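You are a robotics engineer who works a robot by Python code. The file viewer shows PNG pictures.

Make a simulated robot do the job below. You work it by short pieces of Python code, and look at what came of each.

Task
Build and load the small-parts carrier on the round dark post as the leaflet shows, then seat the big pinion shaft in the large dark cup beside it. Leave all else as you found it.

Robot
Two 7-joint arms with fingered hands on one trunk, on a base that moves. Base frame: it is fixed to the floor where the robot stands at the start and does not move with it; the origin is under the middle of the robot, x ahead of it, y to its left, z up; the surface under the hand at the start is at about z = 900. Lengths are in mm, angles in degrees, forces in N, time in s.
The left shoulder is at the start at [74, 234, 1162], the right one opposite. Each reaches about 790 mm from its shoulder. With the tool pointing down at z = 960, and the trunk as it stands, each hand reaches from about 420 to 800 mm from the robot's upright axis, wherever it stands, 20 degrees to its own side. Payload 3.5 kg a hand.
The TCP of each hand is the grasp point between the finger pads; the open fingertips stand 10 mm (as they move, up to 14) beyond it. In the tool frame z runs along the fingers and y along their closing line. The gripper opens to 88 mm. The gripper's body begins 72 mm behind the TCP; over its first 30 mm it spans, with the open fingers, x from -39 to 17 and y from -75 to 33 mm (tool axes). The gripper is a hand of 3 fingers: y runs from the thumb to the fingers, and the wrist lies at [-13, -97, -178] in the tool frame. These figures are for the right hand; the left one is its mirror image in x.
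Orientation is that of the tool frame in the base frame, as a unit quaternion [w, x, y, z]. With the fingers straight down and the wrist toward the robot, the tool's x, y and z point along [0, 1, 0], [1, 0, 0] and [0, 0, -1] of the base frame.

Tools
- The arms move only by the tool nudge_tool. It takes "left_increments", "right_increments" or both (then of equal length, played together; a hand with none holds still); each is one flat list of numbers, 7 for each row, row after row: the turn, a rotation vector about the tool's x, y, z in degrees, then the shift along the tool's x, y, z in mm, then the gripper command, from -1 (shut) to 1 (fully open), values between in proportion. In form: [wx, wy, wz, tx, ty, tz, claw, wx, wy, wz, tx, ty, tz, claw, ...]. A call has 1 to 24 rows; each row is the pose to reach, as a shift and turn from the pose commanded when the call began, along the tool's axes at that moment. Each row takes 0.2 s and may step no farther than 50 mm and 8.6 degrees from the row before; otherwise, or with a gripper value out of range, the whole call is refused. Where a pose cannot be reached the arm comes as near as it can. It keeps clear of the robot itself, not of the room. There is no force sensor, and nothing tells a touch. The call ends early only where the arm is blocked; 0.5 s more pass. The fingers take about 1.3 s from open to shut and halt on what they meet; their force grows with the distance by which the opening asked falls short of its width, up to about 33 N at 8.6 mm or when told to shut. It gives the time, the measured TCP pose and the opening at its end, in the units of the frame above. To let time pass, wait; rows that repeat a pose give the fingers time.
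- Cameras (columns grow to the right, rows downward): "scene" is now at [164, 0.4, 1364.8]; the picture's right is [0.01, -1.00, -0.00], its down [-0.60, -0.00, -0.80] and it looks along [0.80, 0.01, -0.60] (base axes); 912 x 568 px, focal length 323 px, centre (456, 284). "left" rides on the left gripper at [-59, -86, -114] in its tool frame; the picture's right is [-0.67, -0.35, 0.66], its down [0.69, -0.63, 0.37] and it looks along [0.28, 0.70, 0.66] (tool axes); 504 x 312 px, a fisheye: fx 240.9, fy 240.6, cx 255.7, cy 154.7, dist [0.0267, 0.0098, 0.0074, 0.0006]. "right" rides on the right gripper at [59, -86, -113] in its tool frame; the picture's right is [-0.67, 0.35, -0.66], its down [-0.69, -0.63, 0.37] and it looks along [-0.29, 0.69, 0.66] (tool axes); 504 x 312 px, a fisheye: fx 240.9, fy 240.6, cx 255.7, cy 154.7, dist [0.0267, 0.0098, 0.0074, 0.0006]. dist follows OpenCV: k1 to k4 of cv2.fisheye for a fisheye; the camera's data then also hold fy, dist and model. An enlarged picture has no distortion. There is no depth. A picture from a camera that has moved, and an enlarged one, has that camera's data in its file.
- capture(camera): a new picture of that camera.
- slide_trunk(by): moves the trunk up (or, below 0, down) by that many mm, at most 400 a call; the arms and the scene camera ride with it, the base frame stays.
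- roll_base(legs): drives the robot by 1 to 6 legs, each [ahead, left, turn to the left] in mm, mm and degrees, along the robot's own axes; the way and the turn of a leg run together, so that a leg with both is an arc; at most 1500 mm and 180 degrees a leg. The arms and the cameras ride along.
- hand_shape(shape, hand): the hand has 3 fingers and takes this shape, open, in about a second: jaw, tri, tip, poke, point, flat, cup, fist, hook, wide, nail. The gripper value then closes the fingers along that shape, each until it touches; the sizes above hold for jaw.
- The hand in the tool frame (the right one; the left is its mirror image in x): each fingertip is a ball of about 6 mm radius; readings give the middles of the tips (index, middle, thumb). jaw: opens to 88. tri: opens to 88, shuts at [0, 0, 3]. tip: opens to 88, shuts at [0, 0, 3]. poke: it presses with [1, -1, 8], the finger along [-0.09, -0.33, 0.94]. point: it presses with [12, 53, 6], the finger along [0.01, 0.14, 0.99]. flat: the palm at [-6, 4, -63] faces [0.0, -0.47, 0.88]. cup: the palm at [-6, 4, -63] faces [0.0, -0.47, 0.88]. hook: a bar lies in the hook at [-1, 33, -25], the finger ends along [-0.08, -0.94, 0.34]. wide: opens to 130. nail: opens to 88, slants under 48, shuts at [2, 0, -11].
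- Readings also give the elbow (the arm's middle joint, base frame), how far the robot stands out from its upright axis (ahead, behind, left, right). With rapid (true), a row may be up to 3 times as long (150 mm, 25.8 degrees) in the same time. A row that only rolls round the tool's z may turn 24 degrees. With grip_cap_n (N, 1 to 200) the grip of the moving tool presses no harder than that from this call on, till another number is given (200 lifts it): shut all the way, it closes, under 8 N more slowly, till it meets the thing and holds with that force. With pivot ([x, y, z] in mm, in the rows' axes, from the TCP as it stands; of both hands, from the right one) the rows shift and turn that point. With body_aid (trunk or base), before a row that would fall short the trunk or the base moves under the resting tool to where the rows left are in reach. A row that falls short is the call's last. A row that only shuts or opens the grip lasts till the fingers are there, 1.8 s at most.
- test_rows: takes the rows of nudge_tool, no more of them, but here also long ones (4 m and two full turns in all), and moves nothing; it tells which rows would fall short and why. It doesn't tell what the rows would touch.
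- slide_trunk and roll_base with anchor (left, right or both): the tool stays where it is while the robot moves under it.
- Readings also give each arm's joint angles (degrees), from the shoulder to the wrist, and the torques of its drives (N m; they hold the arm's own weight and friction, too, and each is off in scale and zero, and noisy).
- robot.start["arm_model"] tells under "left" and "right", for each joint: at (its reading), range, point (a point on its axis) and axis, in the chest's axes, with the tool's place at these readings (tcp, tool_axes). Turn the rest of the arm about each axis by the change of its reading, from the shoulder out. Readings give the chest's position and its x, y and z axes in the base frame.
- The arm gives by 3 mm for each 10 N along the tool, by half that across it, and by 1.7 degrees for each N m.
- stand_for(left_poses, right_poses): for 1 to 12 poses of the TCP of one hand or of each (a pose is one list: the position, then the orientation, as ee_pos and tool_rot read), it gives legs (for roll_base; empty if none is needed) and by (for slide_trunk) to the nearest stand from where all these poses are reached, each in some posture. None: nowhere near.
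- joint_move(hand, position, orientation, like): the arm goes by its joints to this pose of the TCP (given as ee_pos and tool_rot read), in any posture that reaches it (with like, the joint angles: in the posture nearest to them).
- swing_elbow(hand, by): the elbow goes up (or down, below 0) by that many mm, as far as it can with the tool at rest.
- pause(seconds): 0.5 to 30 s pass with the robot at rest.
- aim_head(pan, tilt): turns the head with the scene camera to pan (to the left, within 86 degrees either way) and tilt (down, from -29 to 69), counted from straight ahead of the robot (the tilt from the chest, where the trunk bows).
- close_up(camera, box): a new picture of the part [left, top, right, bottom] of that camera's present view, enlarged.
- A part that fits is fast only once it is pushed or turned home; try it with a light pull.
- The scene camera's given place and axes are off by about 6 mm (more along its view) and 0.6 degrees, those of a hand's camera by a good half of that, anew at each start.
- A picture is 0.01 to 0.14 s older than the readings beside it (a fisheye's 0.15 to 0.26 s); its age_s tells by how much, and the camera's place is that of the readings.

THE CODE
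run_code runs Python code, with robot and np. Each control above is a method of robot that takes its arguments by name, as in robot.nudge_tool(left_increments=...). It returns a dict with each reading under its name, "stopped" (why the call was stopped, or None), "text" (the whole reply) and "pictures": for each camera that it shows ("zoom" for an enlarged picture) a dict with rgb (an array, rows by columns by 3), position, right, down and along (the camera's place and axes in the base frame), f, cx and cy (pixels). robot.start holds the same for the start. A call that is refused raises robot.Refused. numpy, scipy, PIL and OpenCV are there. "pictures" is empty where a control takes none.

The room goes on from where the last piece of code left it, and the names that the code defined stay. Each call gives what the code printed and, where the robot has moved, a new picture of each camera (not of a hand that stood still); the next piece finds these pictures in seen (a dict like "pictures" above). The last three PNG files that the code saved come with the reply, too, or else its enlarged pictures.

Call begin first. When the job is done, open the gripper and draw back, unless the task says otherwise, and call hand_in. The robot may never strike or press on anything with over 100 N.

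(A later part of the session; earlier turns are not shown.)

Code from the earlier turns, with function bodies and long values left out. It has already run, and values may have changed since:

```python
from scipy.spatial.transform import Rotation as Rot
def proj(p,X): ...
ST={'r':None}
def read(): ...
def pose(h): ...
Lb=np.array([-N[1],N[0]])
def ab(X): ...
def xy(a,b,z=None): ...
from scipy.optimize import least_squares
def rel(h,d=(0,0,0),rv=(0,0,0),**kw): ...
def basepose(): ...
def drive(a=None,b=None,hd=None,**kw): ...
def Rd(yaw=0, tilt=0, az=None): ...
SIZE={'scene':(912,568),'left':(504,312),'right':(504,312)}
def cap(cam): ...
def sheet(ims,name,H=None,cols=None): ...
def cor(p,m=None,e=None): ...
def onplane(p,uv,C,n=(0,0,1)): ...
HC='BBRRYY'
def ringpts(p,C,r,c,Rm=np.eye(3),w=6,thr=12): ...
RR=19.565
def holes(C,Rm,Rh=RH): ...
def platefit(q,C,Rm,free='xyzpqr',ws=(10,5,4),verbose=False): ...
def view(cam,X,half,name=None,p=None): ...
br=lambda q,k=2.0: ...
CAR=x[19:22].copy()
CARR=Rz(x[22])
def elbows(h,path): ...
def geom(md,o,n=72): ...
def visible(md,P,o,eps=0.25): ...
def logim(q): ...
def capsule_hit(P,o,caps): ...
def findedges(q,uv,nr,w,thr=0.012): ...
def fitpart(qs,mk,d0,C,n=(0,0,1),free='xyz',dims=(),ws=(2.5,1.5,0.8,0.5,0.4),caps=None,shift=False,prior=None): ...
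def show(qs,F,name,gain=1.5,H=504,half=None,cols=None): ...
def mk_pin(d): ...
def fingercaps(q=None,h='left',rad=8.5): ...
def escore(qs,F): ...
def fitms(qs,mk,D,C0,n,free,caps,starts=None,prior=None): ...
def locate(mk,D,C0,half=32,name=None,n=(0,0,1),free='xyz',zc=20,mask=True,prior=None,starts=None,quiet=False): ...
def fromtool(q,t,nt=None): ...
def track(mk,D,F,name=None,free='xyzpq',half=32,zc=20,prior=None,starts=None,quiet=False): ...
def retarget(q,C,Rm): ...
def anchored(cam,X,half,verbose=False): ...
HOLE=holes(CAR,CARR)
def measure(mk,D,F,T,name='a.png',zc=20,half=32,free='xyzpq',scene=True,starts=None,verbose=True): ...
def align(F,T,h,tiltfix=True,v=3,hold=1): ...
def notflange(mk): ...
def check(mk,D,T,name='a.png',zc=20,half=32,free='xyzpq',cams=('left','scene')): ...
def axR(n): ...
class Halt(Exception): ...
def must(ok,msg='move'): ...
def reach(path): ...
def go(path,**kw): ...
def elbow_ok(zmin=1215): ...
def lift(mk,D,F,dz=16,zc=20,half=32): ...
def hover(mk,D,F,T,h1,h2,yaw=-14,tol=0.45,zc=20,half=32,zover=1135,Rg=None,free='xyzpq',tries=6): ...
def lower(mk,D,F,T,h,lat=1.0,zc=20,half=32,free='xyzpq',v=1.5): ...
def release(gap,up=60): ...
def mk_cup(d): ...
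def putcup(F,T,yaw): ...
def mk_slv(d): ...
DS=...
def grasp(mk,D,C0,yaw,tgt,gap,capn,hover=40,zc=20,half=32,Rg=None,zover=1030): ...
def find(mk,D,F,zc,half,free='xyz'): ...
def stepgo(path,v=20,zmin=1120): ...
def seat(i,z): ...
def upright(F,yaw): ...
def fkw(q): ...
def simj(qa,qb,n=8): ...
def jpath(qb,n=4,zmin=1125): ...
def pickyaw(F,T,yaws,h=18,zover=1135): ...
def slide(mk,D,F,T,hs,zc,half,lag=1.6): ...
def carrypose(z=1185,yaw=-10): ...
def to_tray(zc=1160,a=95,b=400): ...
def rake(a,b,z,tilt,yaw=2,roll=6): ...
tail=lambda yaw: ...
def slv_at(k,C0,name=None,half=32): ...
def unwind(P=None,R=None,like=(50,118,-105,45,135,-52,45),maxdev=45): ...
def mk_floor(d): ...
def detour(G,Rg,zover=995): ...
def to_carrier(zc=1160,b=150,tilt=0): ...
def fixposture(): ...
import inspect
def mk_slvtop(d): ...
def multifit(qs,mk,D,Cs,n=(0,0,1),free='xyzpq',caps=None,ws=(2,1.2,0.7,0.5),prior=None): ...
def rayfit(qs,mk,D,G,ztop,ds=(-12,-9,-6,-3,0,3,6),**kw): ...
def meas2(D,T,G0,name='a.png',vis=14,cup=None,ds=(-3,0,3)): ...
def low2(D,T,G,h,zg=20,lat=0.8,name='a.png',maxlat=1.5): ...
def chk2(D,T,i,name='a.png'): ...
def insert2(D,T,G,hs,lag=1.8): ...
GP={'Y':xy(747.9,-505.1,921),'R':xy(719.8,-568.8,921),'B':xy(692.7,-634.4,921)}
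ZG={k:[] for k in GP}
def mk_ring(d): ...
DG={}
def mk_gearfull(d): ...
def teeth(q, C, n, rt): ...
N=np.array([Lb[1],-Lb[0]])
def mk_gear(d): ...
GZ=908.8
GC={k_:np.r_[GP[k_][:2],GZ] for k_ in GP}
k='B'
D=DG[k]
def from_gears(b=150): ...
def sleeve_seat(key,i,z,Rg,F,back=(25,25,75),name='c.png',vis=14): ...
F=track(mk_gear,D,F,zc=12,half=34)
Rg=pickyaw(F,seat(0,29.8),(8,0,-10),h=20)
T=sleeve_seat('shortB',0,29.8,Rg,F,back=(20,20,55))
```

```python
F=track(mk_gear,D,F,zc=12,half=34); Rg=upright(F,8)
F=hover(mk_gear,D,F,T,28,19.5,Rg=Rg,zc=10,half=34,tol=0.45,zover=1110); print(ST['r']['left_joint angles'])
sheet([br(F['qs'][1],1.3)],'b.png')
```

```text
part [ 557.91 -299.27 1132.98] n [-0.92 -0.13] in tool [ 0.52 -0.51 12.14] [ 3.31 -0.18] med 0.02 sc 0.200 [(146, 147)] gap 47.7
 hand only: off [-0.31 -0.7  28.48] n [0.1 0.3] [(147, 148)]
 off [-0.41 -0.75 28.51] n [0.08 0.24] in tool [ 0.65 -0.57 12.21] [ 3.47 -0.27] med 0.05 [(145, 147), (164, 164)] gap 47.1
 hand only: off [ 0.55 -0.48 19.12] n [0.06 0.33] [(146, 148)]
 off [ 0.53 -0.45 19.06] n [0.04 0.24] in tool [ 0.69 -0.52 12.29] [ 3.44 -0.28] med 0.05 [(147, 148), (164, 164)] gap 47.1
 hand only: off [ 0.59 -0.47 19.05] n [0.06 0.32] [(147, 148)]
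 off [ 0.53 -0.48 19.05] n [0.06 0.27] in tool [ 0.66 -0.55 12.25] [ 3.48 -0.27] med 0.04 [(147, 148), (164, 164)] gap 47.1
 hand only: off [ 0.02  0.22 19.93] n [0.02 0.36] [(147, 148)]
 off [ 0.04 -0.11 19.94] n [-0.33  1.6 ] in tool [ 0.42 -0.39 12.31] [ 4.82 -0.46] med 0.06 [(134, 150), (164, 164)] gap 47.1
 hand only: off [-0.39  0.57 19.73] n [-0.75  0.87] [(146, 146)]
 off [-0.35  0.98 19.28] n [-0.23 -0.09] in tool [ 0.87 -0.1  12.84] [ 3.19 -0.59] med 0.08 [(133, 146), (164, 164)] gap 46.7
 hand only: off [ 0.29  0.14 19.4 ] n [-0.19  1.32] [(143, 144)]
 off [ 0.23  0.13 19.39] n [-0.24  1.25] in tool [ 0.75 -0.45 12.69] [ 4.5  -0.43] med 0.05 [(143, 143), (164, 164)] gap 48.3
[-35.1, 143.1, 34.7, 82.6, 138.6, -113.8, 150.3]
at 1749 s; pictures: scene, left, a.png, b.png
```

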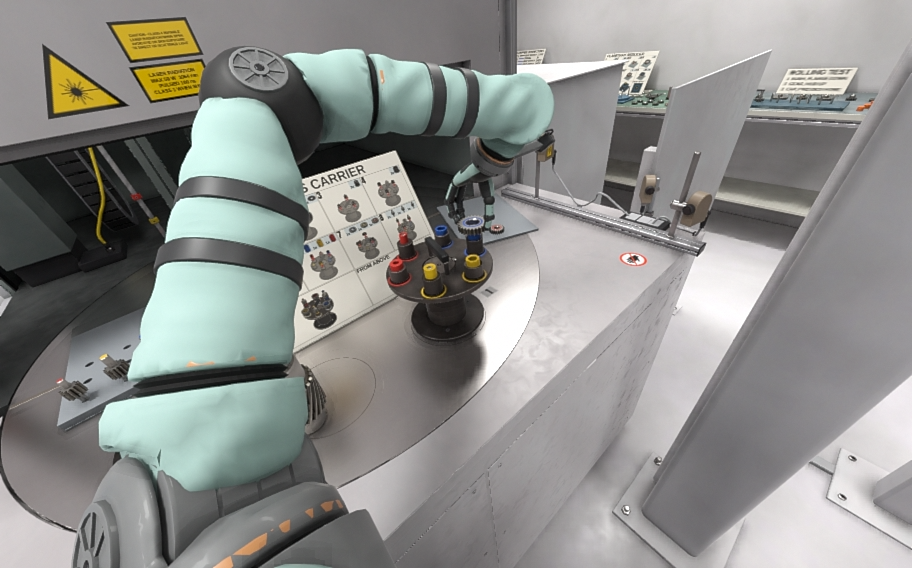

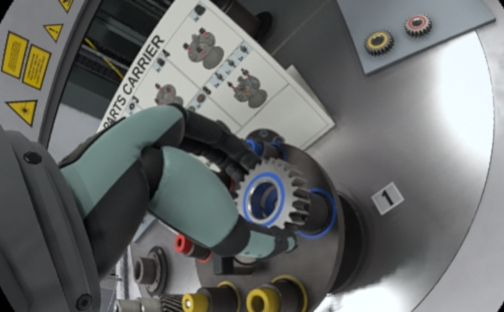

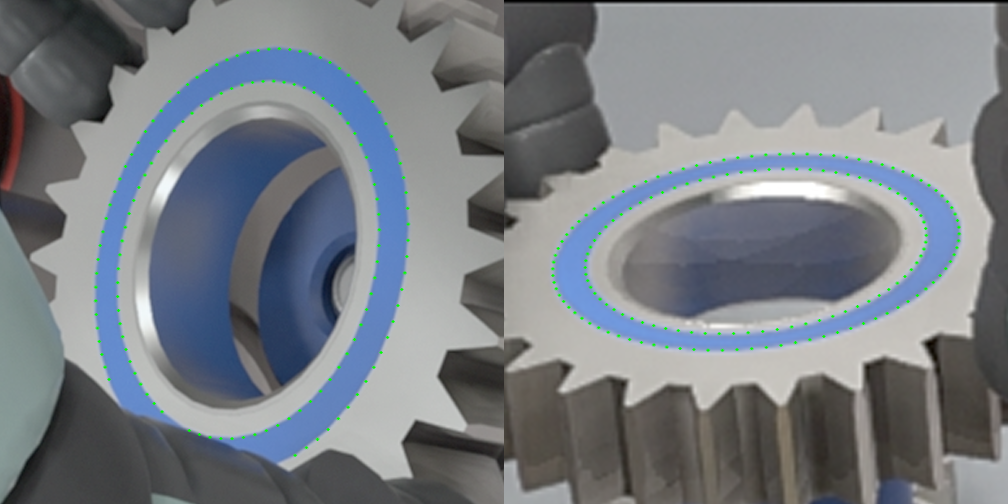

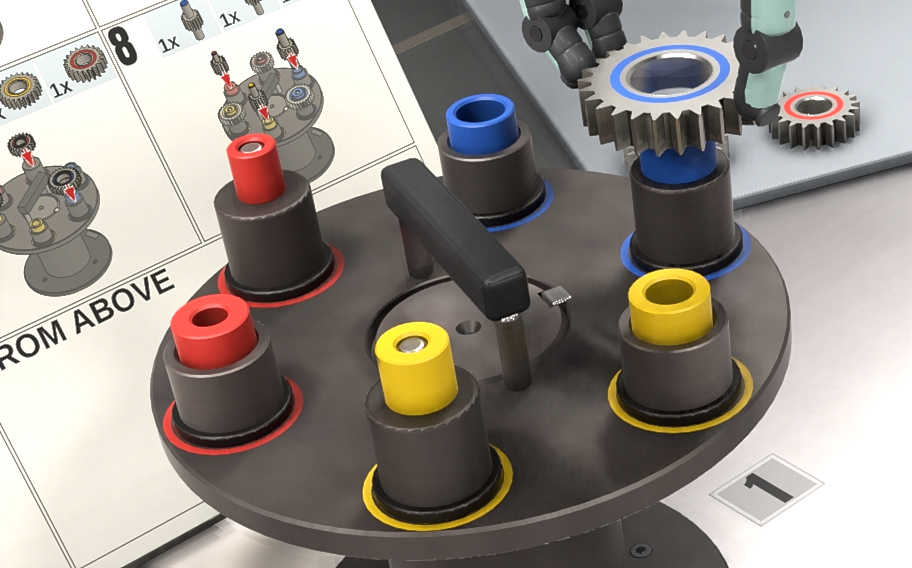

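```python
def slideg(mk,D,F,T,hs,zc,half,lag=1.6,maxlat=1.0,lat=0.7):
    for h in hs:
        t0=F['t'].copy(); e=F['C']-T; d=-lat*e[:2]; n_=np.linalg.norm(d)
        if n_>maxlat: d*=maxlat/n_
        rel('left',(d[0],d[1],h-e[2]),v=1.5,hold=1); read(); F=measure(mk,D,F,T,verbose=False,zc=zc,half=half)
        must(F['inl'][0][0]>0.55*F['inl'][0][1] and F['inl'][1][0]>0.5*F['inl'][1][1],'poor fit')
        must((F['C']-T)[2]<max(h,0)+lag or abs(F['t'][2]-t0[2])<0.7,'held up'); must(np.degrees(np.arccos(F['n'][2]))<4,'tilted')
    return F
F=slideg(mk_gear,D,F,T,(14.5,10,5,0),10,34)
must((F['C']-T)[2]<1.5,'not down')
release(2*D['rt']+12,45); G=check(mk_gear,D,T,'b.png',zc=10,half=34)
```

```text
hand only: off [-0.09 -0.56 14.27] n [-0.05  2.21] [(147, 150)]
 off [-0.21 -0.65 14.35] n [-0.06  2.26] in tool [ 0.38 -0.38 12.68] [ 5.47 -0.1 ] med 0.05 [(148, 150), (164, 164)] gap 47.0
 hand only: off [ 0.16 -0.65 10.06] n [0.08 1.59] [(147, 150)]
 off [-0.02 -0.78 10.23] n [0.09 1.6 ] in tool [ 0.47 -0.5  12.5 ] [ 4.79 -0.12] med 0.05 [(146, 150), (164, 164)] gap 46.8
 hand only: off [-0.05  1.06  4.58] n [-0.07  1.97] [(148, 151)]
 off [0.09 0.9  4.39] n [-0.5   2.94] in tool [ 0.13 -0.26 12.84] [ 6.13 -0.49] med 0.06 [(138, 151), (164, 164)] gap 46.8
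 hand only: off [0.35 1.05 0.56] n [-0.88  2.02] [(131, 144)]
 off [0.22 0.94 0.67] n [-0.91  2.08] in tool [ 0.56 -0.42 12.62] [ 5.41 -1.04] med 0.04 [(131, 144), (139, 164)] gap 48.6
 seat: off [ 0.3   0.81 -0.02] n [ 0.11 -0.1 ] med 0.03 [(164, 164), (130, 164)]
at 1785 s; pictures: scene, left, a.png, b.png
```

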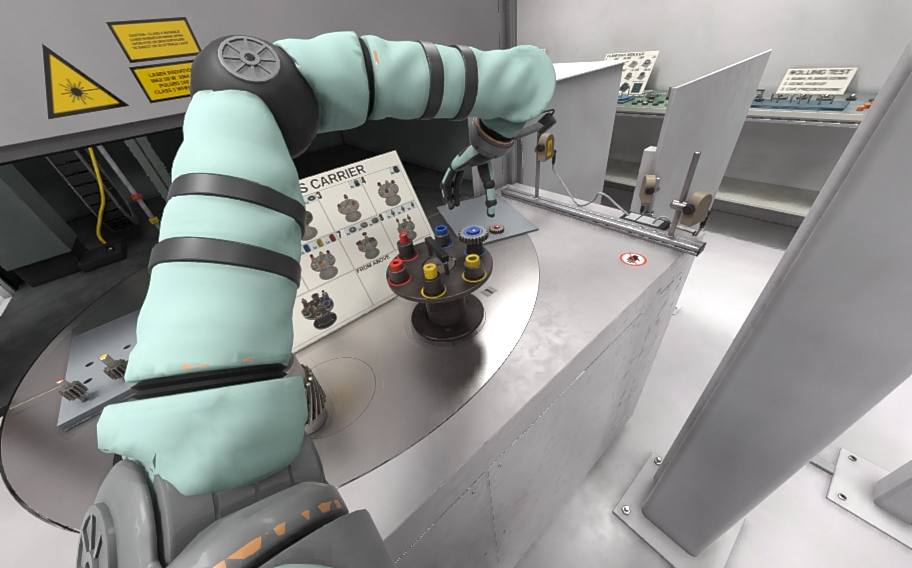

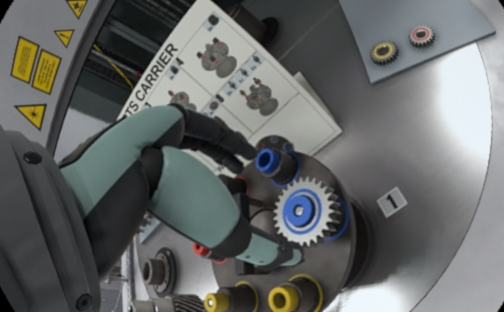

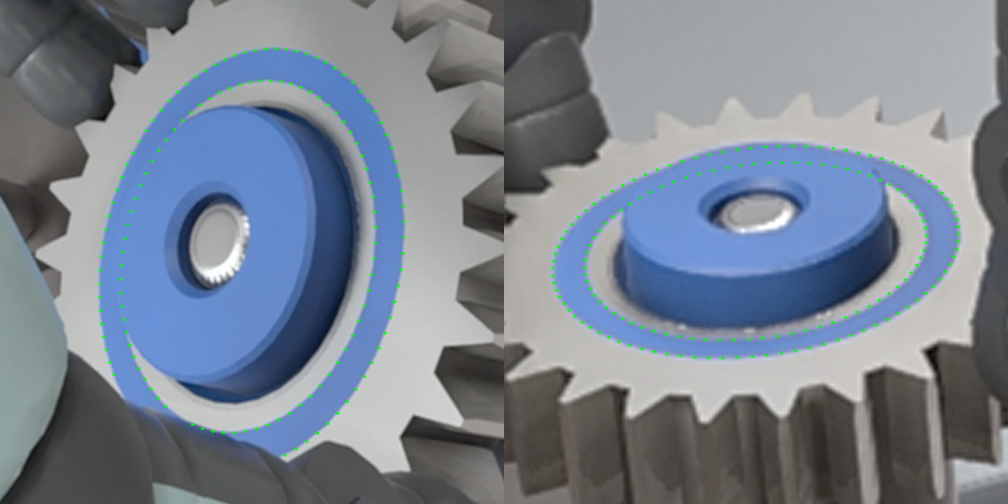

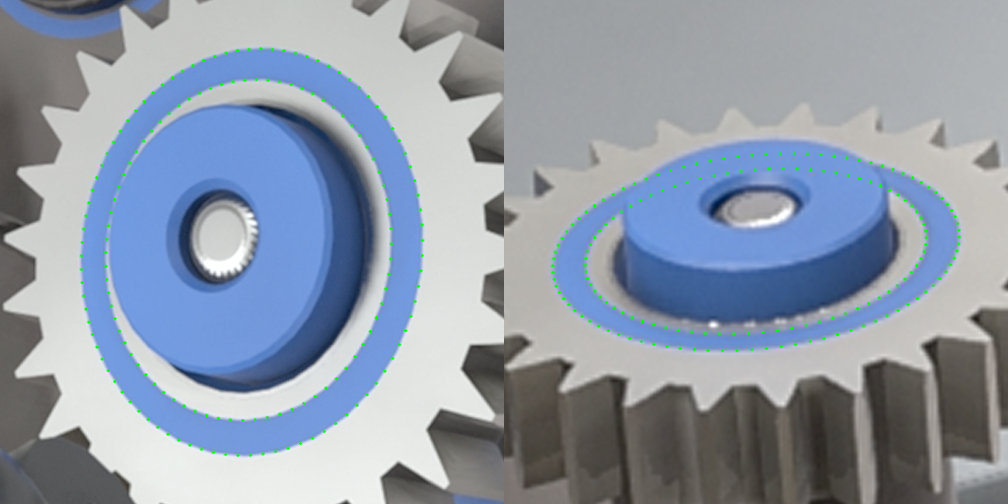

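```python
def to_gears(b=-205):
    P=ab(pose('left')[0]); go([(xy(P[0],P[1],max(1185,P[2])),None),carrypose(1185)],v=30); fixposture(); read()
    drive(57,b,-105); robot.aim_head(pan=48,tilt=38); read()
    stepgo([(xy(690,-550,1100),Rd(-12))],v=25)
to_gears()
k='R'; D=DG[k]
F=grasp(mk_gear,D,GC[k],-14,(1.5,-0.7,11.2),2*D['rt']+13,8,zc=12,half=34,zover=975,hover=40); print(ST['r']['left_joint angles'],ST['r']['left_fingertips'])
F=lift(mk_gear,D,F,zc=12,half=34); print(ST['r']['left_fingertips'])
from_gears(); F=track(mk_gear,D,F,zc=12,half=34)
Rg=pickyaw(F,seat(2,29.8),(10,0,-10),h=20)
T=sleeve_seat('shortR',2,29.8,Rg,F,back=(15,25,50))
```

```text
[ 594. -223. 1181.] [-13.9, 109.6, 49.2, 99.3, 138.4, -150.8, 142.3] []
[ 579. -236. 1179.] [12.9, 118.5, 15.3, 100.6, 134.8, -135.3, 132.0] []
[ 596. -224. 1189.] [29.4, 125.5, -6.7, 101.2, 131.7, -123.4, 124.5] []
[ 639. -190. 1192.] [54.4, 130.2, -34.0, 102.5, 127.6, -115.7, 118.9] []
drive [] now a,b [  55.98 -204.27] -105.0 t 1802.2
[ 691. -549. 1099.] elbow [ 549. -232. 1293.] [58.3, 129.4, -56.5, 103.6, 109.5, -89.5, 106.7]
part [ 720.   -566.17  908.8 ] n [0. 0.] in tool [ 3.56 -0.34 51.83] [-0.17  0.07] med 0.09 sc 0.200 [(124, 124)]
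part [ 720.   -566.43  909.85] n [-0.22 -0.12] in tool [ 0.12 -1.83 22.52] [-0.17  0.07] med 0.01 sc 0.200 [(124, 124)] gap 56.5
part [ 721.86 -566.99  909.23] n [-0.2  -0.04] in tool [ 2.02 -0.25 11.47] [-0.17  0.07] med 0.01 sc 0.200 [(124, 124)] gap 56.5
part [ 721.3  -567.67  909.63] n [-0.11 -0.07] in tool [ 1.34 -0.67 11.16] [-0.19  0.17] med 0.01 sc 0.191 [(119, 124)] gap 37.1
[49.1, 115.2, -73.1, 100.1, 82.4, -62.4, 114.3] [[-4.9, 23.2, 3.6], [9.8, 22.4, 2.6], [-0.3, -25.8, 2.0]]
part [ 720.07 -568.97  924.81] n [0.7  0.31] in tool [ 1.21 -1.08 11.22] [0.32 0.72] med 0.01 sc 0.192 [(119, 124)] gap 36.1
[[-4.9, 23.2, 3.6], [9.8, 22.4, 2.6], [0.6, -25.6, 2.3]]
[ 721. -568. 1001.] elbow [ 569. -265. 1272.] [52.8, 121.8, -66.6, 100.4, 94.5, -70.9, 106.2]
[ 659. -556. 1119.] elbow [ 550. -236. 1296.] [58.6, 128.2, -49.8, 106.5, 114.3, -100.4, 115.9]
[ 632. -540. 1184.] elbow [ 541. -227. 1308.] [58.6, 130.6, -38.7, 105.3, 126.6, -114.9, 119.2]
drive [] now a,b [ 64.21 142.47] -105.3 t 1836.4
part [ 637.35 -189.94 1172.03] n [1.23 0.29] in tool [ 0.84 -0.96 11.48] [0.71 0.94] med 0.01 sc 0.193 [(117, 124)] gap 33.8
yaw 10
sleeve at [ 0.06  0.02 -0.13] [(125, 154), (98, 148)] hand only [0.08 0.06 0.  ]
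at 1847 s; pictures: scene, right, left, a.png, b.png, c.png
```

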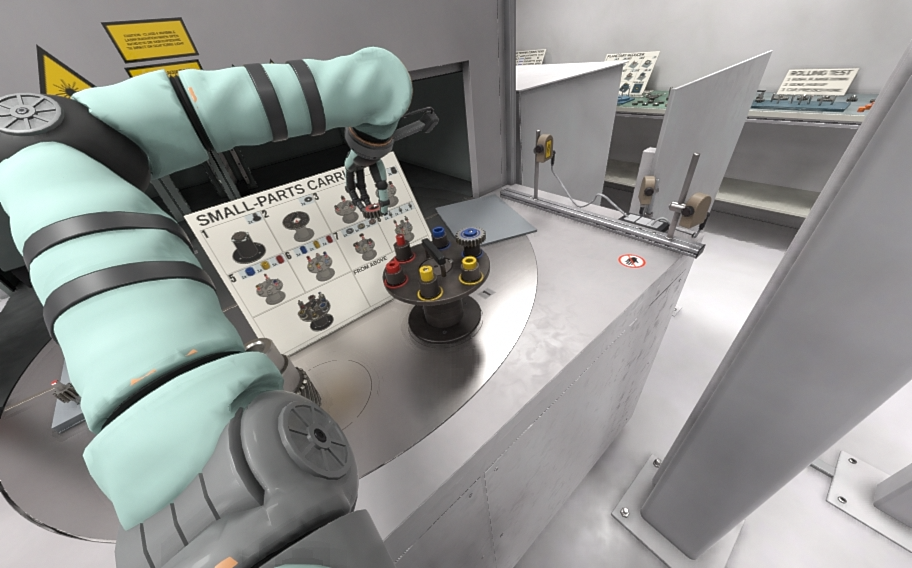

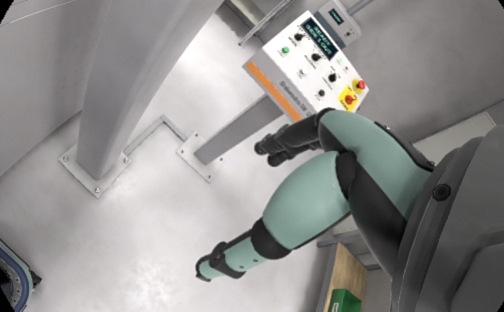

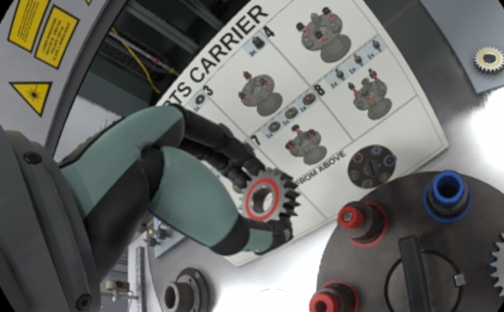

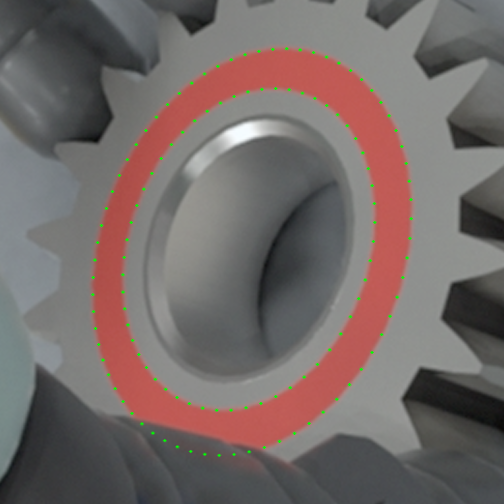

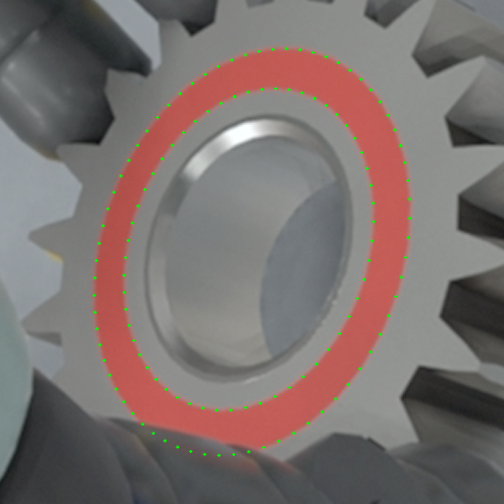

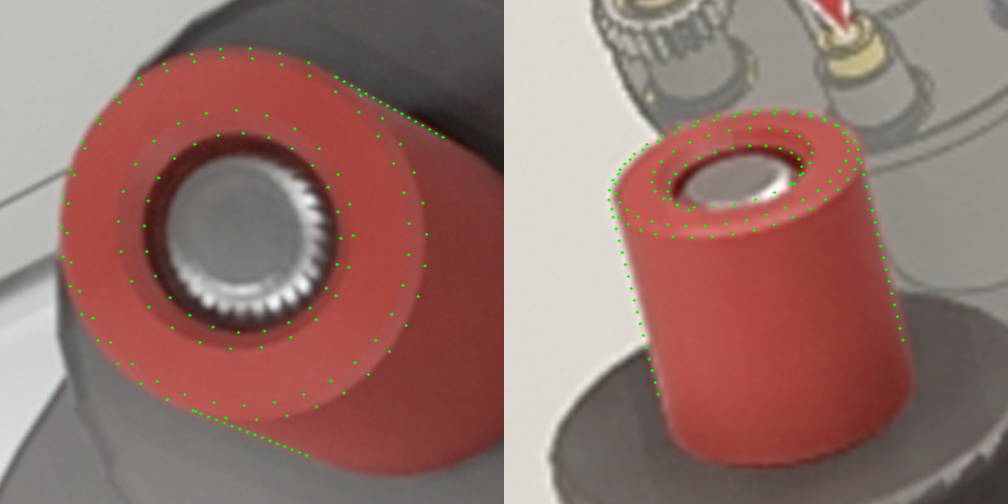

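```python
F=track(mk_gear,D,F,zc=12,half=34); Rg=upright(F,0)
F=hover(mk_gear,D,F,T,28,19.5,Rg=Rg,zc=10,half=30,tol=0.45,zover=1110); print(ST['r']['left_joint angles'])
sheet([br(F['qs'][1],1.3)],'c.png')
F=slideg(mk_gear,D,F,T,(14.5,10,5,0),10,30)
must((F['C']-T)[2]<1.5,'not down')
release(2*D['rt']+11,45); G=check(mk_gear,D,T,'b.png',zc=10,half=30)
```

```text
part [ 643.7  -200.96 1130.56] n [0.5  0.35] in tool [ 1.22 -1.02 11.52] [1.   1.28] med 0.01 sc 0.196 [(121, 124)] gap 35.0
 hand only: off [ 0.43  0.32 28.78] n [-0.13  0.12] [(122, 124)]
 off [ 0.27  0.22 28.93] n [0.   0.17] in tool [ 0.99 -1.3  11.25] [1.19 1.45] med 0.02 [(122, 124), (83, 83)] gap 35.4
 hand only: off [-0.71  0.3  20.8 ] n [-2.72  1.55] [(112, 116)]
 off [-0.79  0.26 20.87] n [-2.6   1.51] in tool [ 0.84 -0.84 11.43] [3.12 0.19] med 0.02 [(112, 116), (38, 90)] gap 35.5
 hand only: off [ 0.91 -0.84 19.29] n [-0.07 -0.41] [(117, 124)]
 off [ 0.93 -0.78 19.24] n [ 0.05 -0.58] in tool [ 0.36 -0.96 11.37] [ 2.31 -0.09] med 0.03 [(117, 124), (28, 85)] gap 35.6
Traceback (most recent call last):
  File "code153", line 3, in <module>
    F=hover(mk_gear,D,F,T,28,19.5,Rg=Rg,zc=10,half=30,tol=0.45,zover=1110); print(ST['r']['left_joint angles'])
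  File "code73", line 8, in hover
    must(F['inl'][0][0]>0.5*F['inl'][0][1] and F['inl'][-1][0]>0.4*F['inl'][-1][1],'poor fit')
    ~~~~^^^^^^^^^^^^^^^^^^^^^^^^^^^^^^^^^^^^^^^^^^^^^^^^^^^^^^^^^^^^^^^^^^^^^^^^^^^^^^^^^^^^^^
  File "code72", line 7, in must
    if not ok: raise Halt(msg)
               ^^^^^^^^^^^^^^^
Halt: poor fit
at 1869 s; pictures: scene, left, a.png
```

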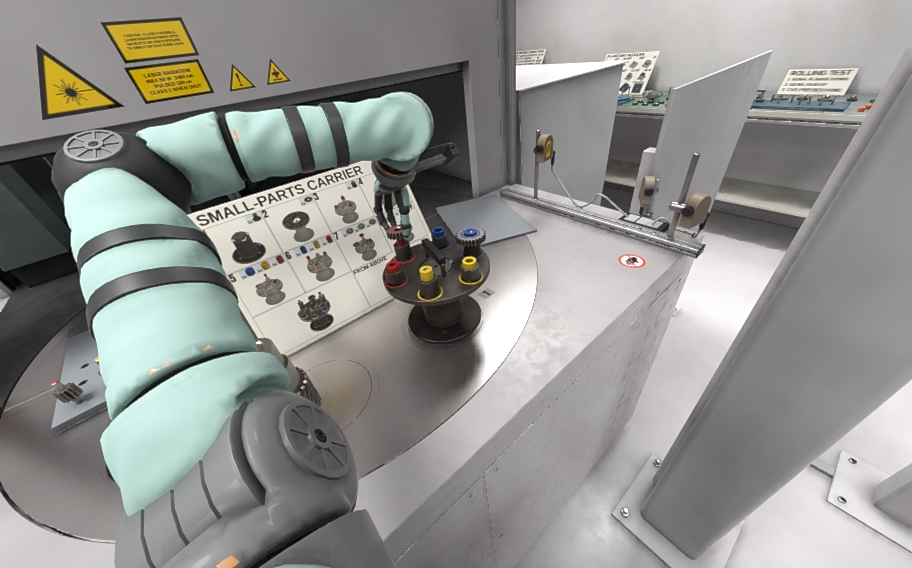

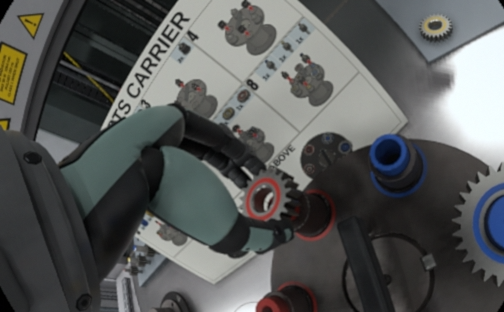

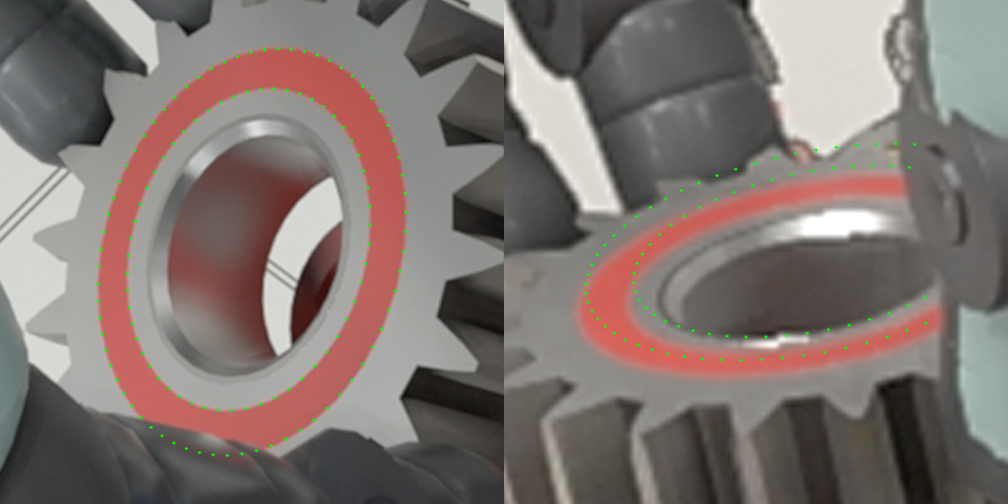

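```python
for i in range(2):
    p=cap('left'); qw=cor(view('left',CAR,115,p=p)); C,Rm,g=platefit(qw,CAR,CARR,verbose=True); print(ab(C-CAR),np.degrees(Rot.from_matrix(Rm@CARR.T).as_rotvec()))
qs_=cor(view('scene',CAR+[0,0,10],80)); C2,Rm2,g2=platefit(qs_,CAR,CARR,verbose=True); print(ab(C2-CAR),np.degrees(Rot.from_matrix(Rm2@CARR.T).as_rotvec()))
sheet([br(qw,1.4)],'a.png')
```

```text
left [(0, 40), (1, 57), (4, 63), (5, 48)] C [ 554.21 -249.04 1034.1 ] az -104.43 n [1.04 0.19] e 0.104
[-1.97  0.01  0.78] [ 0.08  1.05 -0.3 ]
left [(0, 40), (1, 57), (4, 63), (5, 48)] C [ 554.21 -249.02 1034.05] az -104.41 n [1.08 0.2 ] e 0.103
[-1.97  0.03  0.73] [ 0.09  1.09 -0.28]
scene [(0, 48), (1, 34), (2, 52), (3, 64), (4, 65), (5, 64)] C [ 555.53 -248.69 1033.83] az -104.43 n [-0.02  0.02] e 0.053
[-0.65  0.36  0.51] [-0.02 -0.01 -0.29]
at 1875 s; pictures: a.png
```

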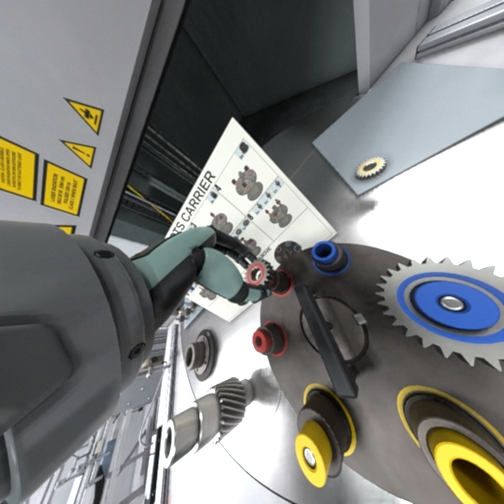

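```python
print(RR,HC)
SOL={i:[(15.6,3,29.8),(12,29,47)] if i%2==0 else [(15.7,3,23.7),(11.4,23,34)] for i in range(6)}
SOL[0].append((28.5,29.8,42.2))
HELD=[]   # (centre of base, radius, z0, z1) of the thing in the hand
def blocked(q,X):
    o=q['position']; d=o-X; d/=np.linalg.norm(d,axis=1)[:,None]; out=np.zeros(len(X),bool)
    cyl=[(HOLE[i],r,z0,z1) for i in range(6) for r,z0,z1 in SOL[i]]+HELD
    for c,r,z0,z1 in cyl:
        zz=c[2]+np.linspace(z0,z1,max(3,int((z1-z0)/2))); s=(zz[None]-X[:,2:3])/d[:,2:3]
        Y=X[:,None,:2]+d[:,None,:2]*s[...,None]; out|=(np.linalg.norm(Y-c[:2],axis=2)<r+1.0).any(1)
    return out
def platefit2(qs,ws=(6,3.5),verbose=False,caps=None,prior=0.02):
    """qs: {ring index: picture}, all from one camera pose"""
    C,Rm=CAR.copy(),CARR.copy(); x=np.zeros(6)
    mk=lambda x:(CAR+x[:3],Rot.from_rotvec(np.radians(x[3:])).as_matrix()@CARR)
    for w in ws:
        good=[]; Hs=holes(C,Rm)
        for i,q in qs.items():
            uv=ringpts(q,Hs[i],RR,HC[i],Rm,w=w,thr=10)
            if len(uv)<8: continue
            X=onplane(q,uv,C,Rm[:,2]); m=~blocked(q,X)
            if caps is not None: m&=~capsule_hit(X,q['position'],caps)
            if m.sum()>=12: good.append((i,uv[m]))
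        def f(x):
            C2,R2=mk(x); H2=holes(C2,R2)
            return np.concatenate([np.linalg.norm(onplane(qs[i],uv,C2,R2[:,2])-H2[i],axis=1)-RR for i,uv in good]+[x*np.r_[[prior]*3,[0.3]*3]])
        s=least_squares(f,x,loss='soft_l1' if w>4 else 'cauchy',f_scale=0.15); x=s.x; C,Rm=mk(x)
    e=np.median(np.abs(s.fun[:-6]))
    if verbose or len(good)<4 or e>0.1: print('  plate',[(i,len(u)) for i,u in good],ab(x[:3]),x[3:].round(2),'e %.3f'%e)
    return C,Rm,good
def anchored(cam,X,half,verbose=False):
    p=cap(cam)
    if cam=='scene':
        q=cor(view(cam,CAR+[0,0,18],88,p=p)); C,Rm,g=platefit2({i:q for i in range(6)},verbose=verbose,caps=fingercaps()); return retarget(q,C,Rm)(q)
    q=cor(view(cam,X,half,p=p)); qs={}; W,H=SIZE[cam]
    for i in range(6):
        u=proj(p,HOLE[i])[0]; d=HOLE[i]-p['position']
        if d@p['along']/np.linalg.norm(d)>0.5 and -5<u[0]<W+5 and -5<u[1]<H+5:
            z=cor(view(cam,HOLE[i],29,p=p))
            for kk in ('position','right','down','along'): z[kk]=q[kk]
            qs[i]=z
    C,Rm,g=platefit2(qs,verbose=verbose,caps=fingercaps(q)); z=retarget(q,C,Rm)(q); return z
HELD[:]=[(F['C'],D['rt'],0,12.2)]
F=measure(mk_gear,D,F,T,zc=10,half=30)
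```

```text
19.565 BBRRYY
  plate [(1, 55), (2, 56), (3, 33)] [-2.11  0.32  1.09] [-0.52  0.19 -0.52] e 0.044
  plate [(0, 45), (1, 34), (2, 53), (3, 62), (4, 62), (5, 61)] [-0.57  0.34  0.45] [-0.01 -0.03 -0.28] e 0.046
 hand only: off [ 1.78 -0.58 17.42] n [ 1.97 -2.63] [(119, 124)]
 off [ 2.07 -0.42 17.14] n [ 1.68 -2.53] in tool [ 0.97 -0.69 12.03] [0.72 0.54] med 0.03 [(116, 124), (84, 87)] gap 35.6
at 1880 s; pictures: a.png
```

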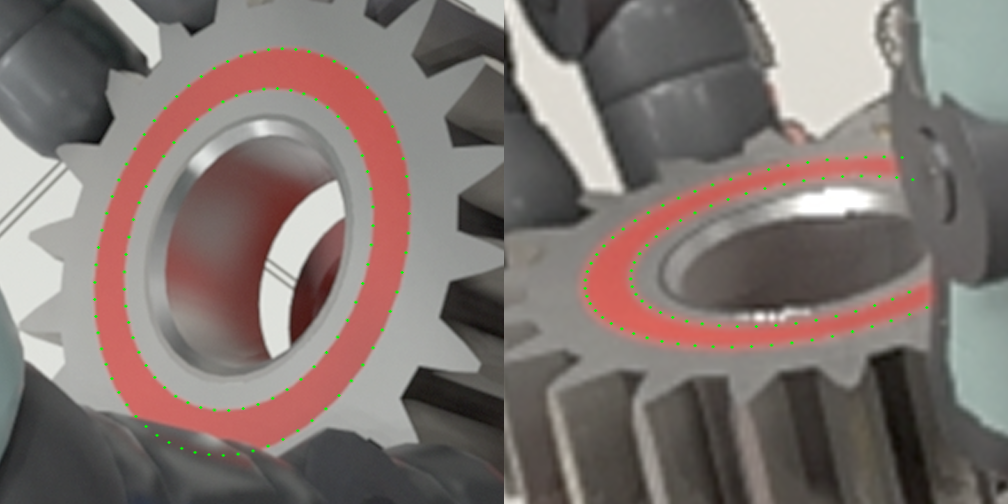

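```python
_measure0=measure
HDIM=[(D['rt'],0,12.2)]
def measure(mk,D,F,T,**kw):
    P,R=pose('left'); HELD[:]=[(P+R@F['t'],)+tuple(d) for d in HDIM]
    G=_measure0(mk,D,F,T,**kw); HELD[:]=[]; return G
rel('left',(0,0,6),v=2,hold=1); read(); F=measure(mk_gear,D,F,T,zc=10,half=30,verbose=False)
def settle(mk,D,F,T,h2,zc,half,tol=0.45,tries=6,tmax=1.6):
    for i in range(tries):
        must(F['inl'][0][0]>0.5*F['inl'][0][1] and F['inl'][-1][0]>0.5*F['inl'][-1][1],'poor fit')
        tilt=np.degrees(np.arccos(F['n'][2])); e=F['C']-T
        if np.linalg.norm(e[:2])<tol and abs(e[2]-h2)<1.2 and tilt<tmax: return F
        align(F,T,h2+(2 if tilt>1.6 and i==0 else 0),tiltfix=tilt>1.0 and i<3); read(); F=measure(mk,D,F,T,zc=zc,half=half,verbose=False)
    must(np.linalg.norm((F['C']-T)[:2])<1.6*tol,'not aligned'); return F
F=settle(mk_gear,D,F,T,19.8,10,30)
```

```text
plate [(1, 54), (2, 57), (3, 38)] [0.01 0.24 0.47] [-0.34  0.05 -0.56] e 0.058
 hand only: off [ 1.34  0.03 22.93] n [ 1.94 -2.5 ] [(117, 124)]
 off [ 1.49  0.11 22.74] n [ 1.81 -2.4 ] in tool [ 0.94 -0.71 12.05] [0.69 0.67] med 0.02 [(118, 124), (80, 82)] gap 34.7
  plate [(1, 55), (2, 58), (3, 34)] [-1.02  0.14  0.67] [-0.51  0.09 -0.51] e 0.049
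 hand only: off [-0.36  0.71 22.61] n [-0.82  1.18] [(118, 119)]
 off [-0.06  0.89 22.32] n [-1.07  1.2 ] in tool [ 1.02 -0.7  12.05] [ 2.02 -0.55] med 0.04 [(118, 120), (84, 84)] gap 35.2
  plate [(1, 56), (2, 55), (3, 32)] [-2.39  0.21  0.6 ] [-0.59  0.13 -0.49] e 0.042
 hand only: off [-0.24 -1.21 20.04] n [1.77 0.6 ] [(122, 124)]
 off [-0.21 -1.27 20.  ] n [1.6 0.9] in tool [ 0.91 -0.95 11.42] [2.71 0.94] med 0.05 [(122, 124), (68, 86)] gap 35.7
  plate [(1, 55), (2, 57), (3, 35)] [-0.21  0.16 -0.27] [-0.52 -0.12 -0.41] e 0.040
 hand only: off [ 0.29  0.48 19.92] n [-0.4  -0.33] [(123, 124)]
 off [ 0.19  0.38 20.09] n [-0.38 -0.2 ] in tool [ 0.79 -1.04 11.46] [2.42 0.58] med 0.04 [(122, 124), (85, 86)] gap 35.7
at 1913 s; pictures: scene, a.png
```

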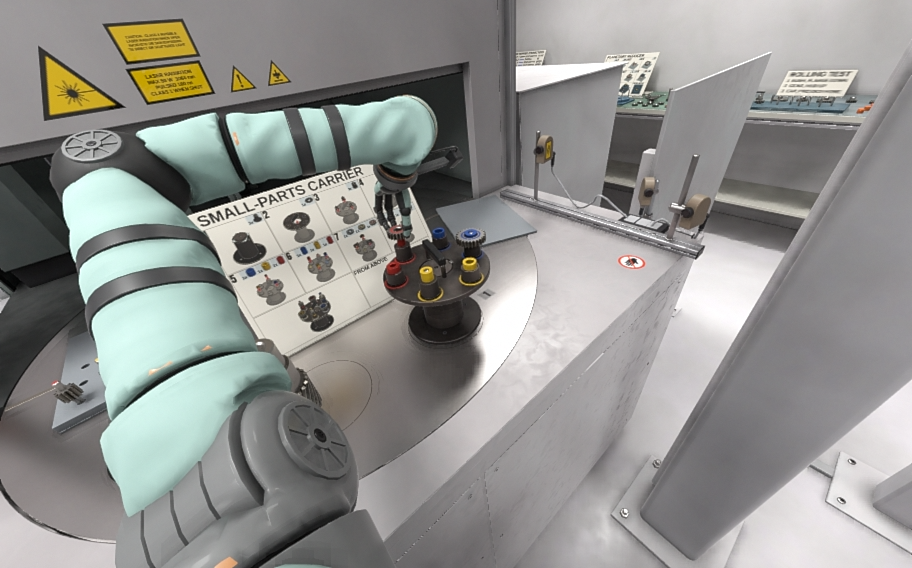

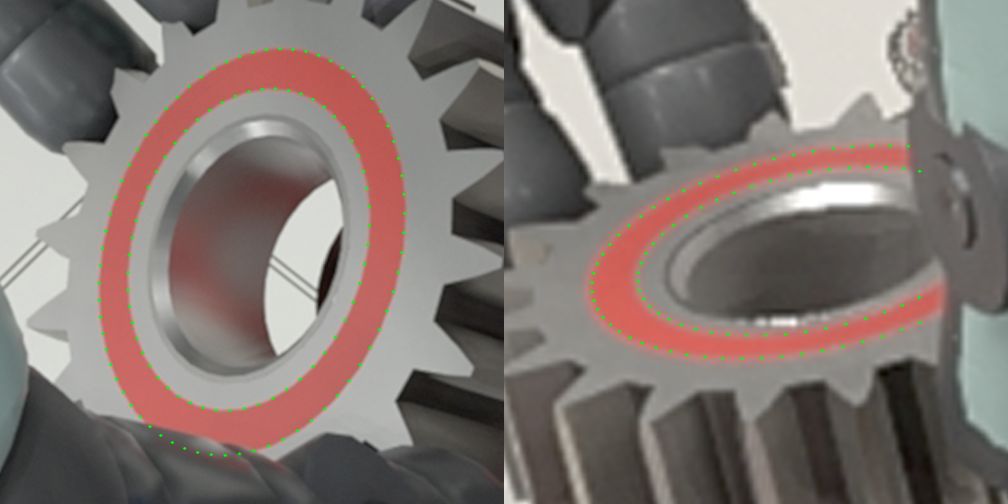

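```python
_pf2=inspect.getsource(platefit2).replace("len(good)<4","len(good)<3"); exec(_pf2)
F=slideg(mk_gear,D,F,T,(14.5,10,5,0),10,30)
must((F['C']-T)[2]<1.5,'not down')
SOL[2].append((22.5,29.8,42.2))
release(2*D['rt']+11,45); G=check(mk_gear,D,T,'b.png',zc=10,half=30)
```

```text
hand only: off [ 0.4   0.12 15.31] n [-0.43 -0.33] [(120, 124)]
 off [ 0.57  0.21 15.14] n [-0.63 -0.3 ] in tool [ 0.77 -0.94 11.63] [2.32 0.34] med 0.02 [(120, 124), (89, 89)] gap 35.8
 hand only: off [-0.18 -0.59  9.84] n [-0.94 -0.94] [(120, 124)]
 off [-0.01 -0.49  9.65] n [-0.99 -0.88] in tool [ 0.85 -0.65 11.89] [1.84 0.34] med 0.03 [(120, 124), (89, 89)] gap 35.8
 hand only: off [0.41 0.28 4.75] n [-0.71 -0.95] [(121, 124)]
 off [0.64 0.39 4.52] n [-0.92 -0.79] in tool [ 0.75 -0.72 11.84] [2.01 0.23] med 0.03 [(121, 124), (89, 89)] gap 35.8
 hand only: off [-0.16  0.63  0.06] n [-0.63 -0.11] [(109, 124)]
 off [-0.54  0.32  0.43] n [-0.43  0.21] in tool [ 0.71 -1.03 11.39] [2.98 0.82] med 0.04 [(109, 124), (74, 90)] gap 35.8
 seat: off [-0.46  0.42 -0.11] n [-0.16 -0.53] med 0.06 [(124, 124), (104, 124)]
at 1956 s; pictures: scene, left, a.png, b.png
```

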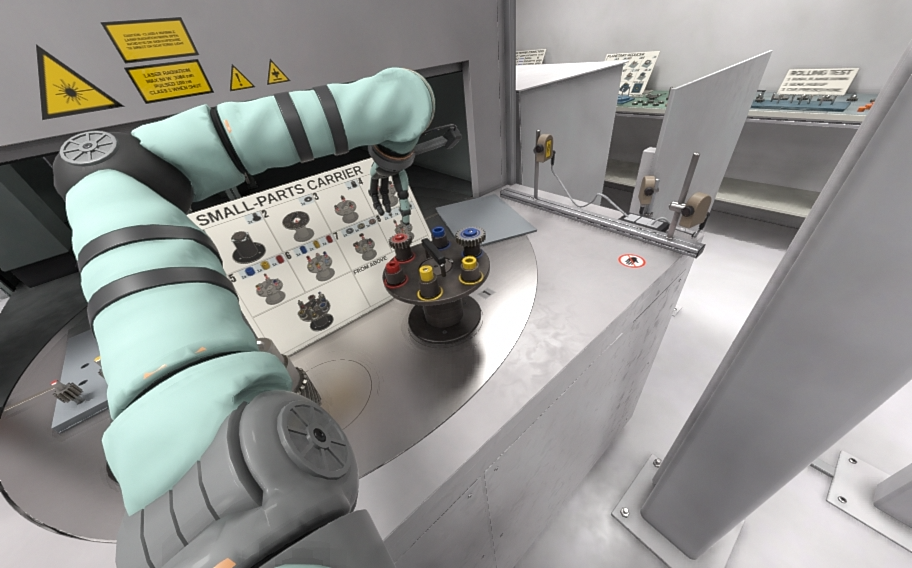

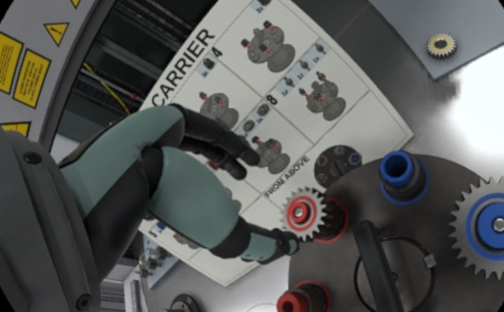

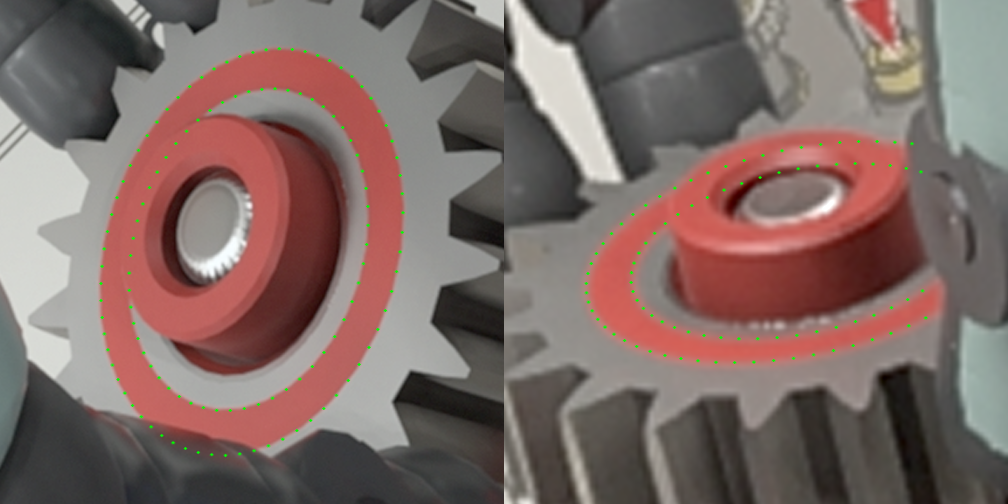

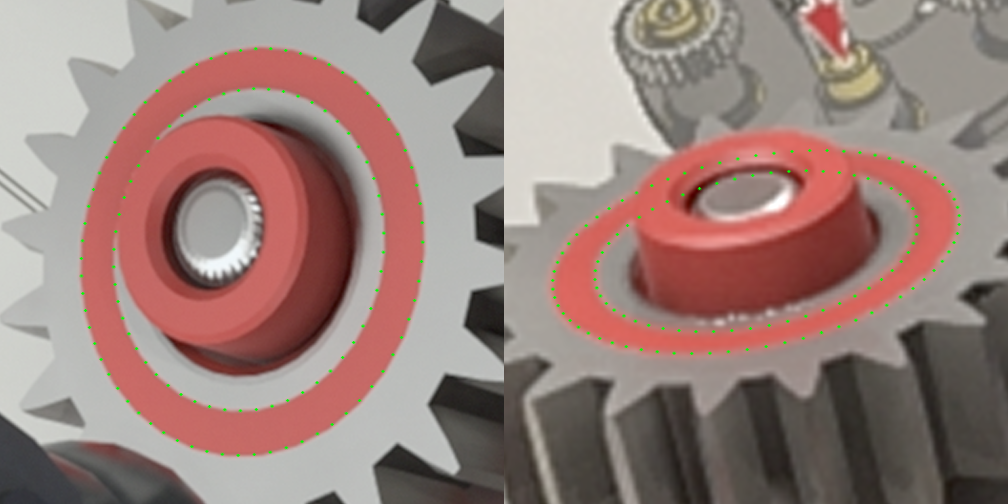

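```python
to_gears(b=-175)
k='Y'; D=DG[k]; HDIM[:]=[(D['rt'],0,12.2)]
F=grasp(mk_gear,D,GC[k],-14,(1.5,-0.7,11.2),2*D['rt']+13,8,zc=12,half=34,zover=975,hover=40); print(ST['r']['left_joint angles'],ST['r']['left_fingertips'])
F=lift(mk_gear,D,F,zc=12,half=34); print(ST['r']['left_fingertips'])
def from_gears(b=150):
    P=ab(pose('left')[0]); c=ab(basepose()[0]); stepgo([(xy(P[0],P[1],1000),None),(xy(670,c[1]-345,1120),Rd(-10)),carrypose(1185)],v=22); 
    drive(62,b,-105); robot.aim_head(pan=50,tilt=32); read(); fixposture()
from_gears(b=160); F=track(mk_gear,D,F,zc=12,half=34)
Rg=pickyaw(F,seat(4,29.8),(0,-10,-20),h=20)
T=sleeve_seat('shortY',4,29.8,Rg,F,back=(20,22,55))
```

```text
drive [] now a,b [  54.91 -172.47] -104.7 t 1963.7
[ 691. -550. 1099.] elbow [ 565. -227. 1282.] [55.9, 121.8, -50.4, 98.3, 108.7, -95.2, 109.3]
part [ 749.22 -503.8   908.8 ] n [0. 0.] in tool [ 2.27 -2.63 50.54] [-0.01  0.13] med 0.10 sc 0.200 [(135, 135)]
part [ 748.01 -503.33  910.18] n [ 0.13 -0.05] in tool [ 1.63 -1.74 23.68] [-0.01  0.13] med 0.06 sc 0.200 [(144, 144)] gap 60.5
part [ 749.57 -504.38  910.05] n [0.05 0.  ] in tool [ 1.75 -0.04 10.62] [-0.01  0.13] med 0.07 sc 0.200 [(134, 134)] gap 60.5
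part [ 750.21 -503.    909.6 ] n [-0.35 -0.09] in tool [ 3.41  0.27 11.08] [-0.2  -0.22] med 0.07 sc 0.199 [(127, 127)] gap 41.4
[44.4, 118.5, -74.6, 98.2, 82.3, -53.3, 108.7] [[-5.2, 26.7, 4.3], [9.4, 26.5, 3.1], [-0.7, -27.7, 3.2]]
part [ 749.69 -500.76  923.67] n [0.18 0.46] in tool [ 3.7   0.05 11.41] [0.54 0.03] med 0.06 sc 0.199 [(122, 122)] gap 41.1
[[-5.2, 26.7, 4.3], [9.4, 26.5, 3.1], [-0.7, -27.7, 3.2]]
[ 749. -505. 1001.] elbow [ 560. -217. 1282.] [52.8, 125.3, -72.0, 98.5, 95.0, -63.2, 98.9]
[ 669. -517. 1121.] elbow [ 543. -198. 1306.] [54.1, 130.5, -48.5, 105.5, 114.6, -95.6, 112.2]
[ 631. -507. 1184.] elbow [ 530. -187. 1324.] [52.4, 133.7, -35.9, 106.1, 126.2, -108.8, 117.0]
drive [] now a,b [ 63.93 157.82] -104.9 t 1998.4
part [ 638.27 -168.57 1170.76] n [0.07 1.62] in tool [ 2.94 -0.64 11.16] [ 1.39 -0.03] med 0.04 sc 0.198 [(120, 123)] gap 40.9
yaw 0
sleeve at [0.04 0.03 0.08] [(154, 174), (159, 172)] hand only [0.1  0.07 0.  ]
at 2011 s; pictures: scene, right, left, a.png, b.png, c.png
```

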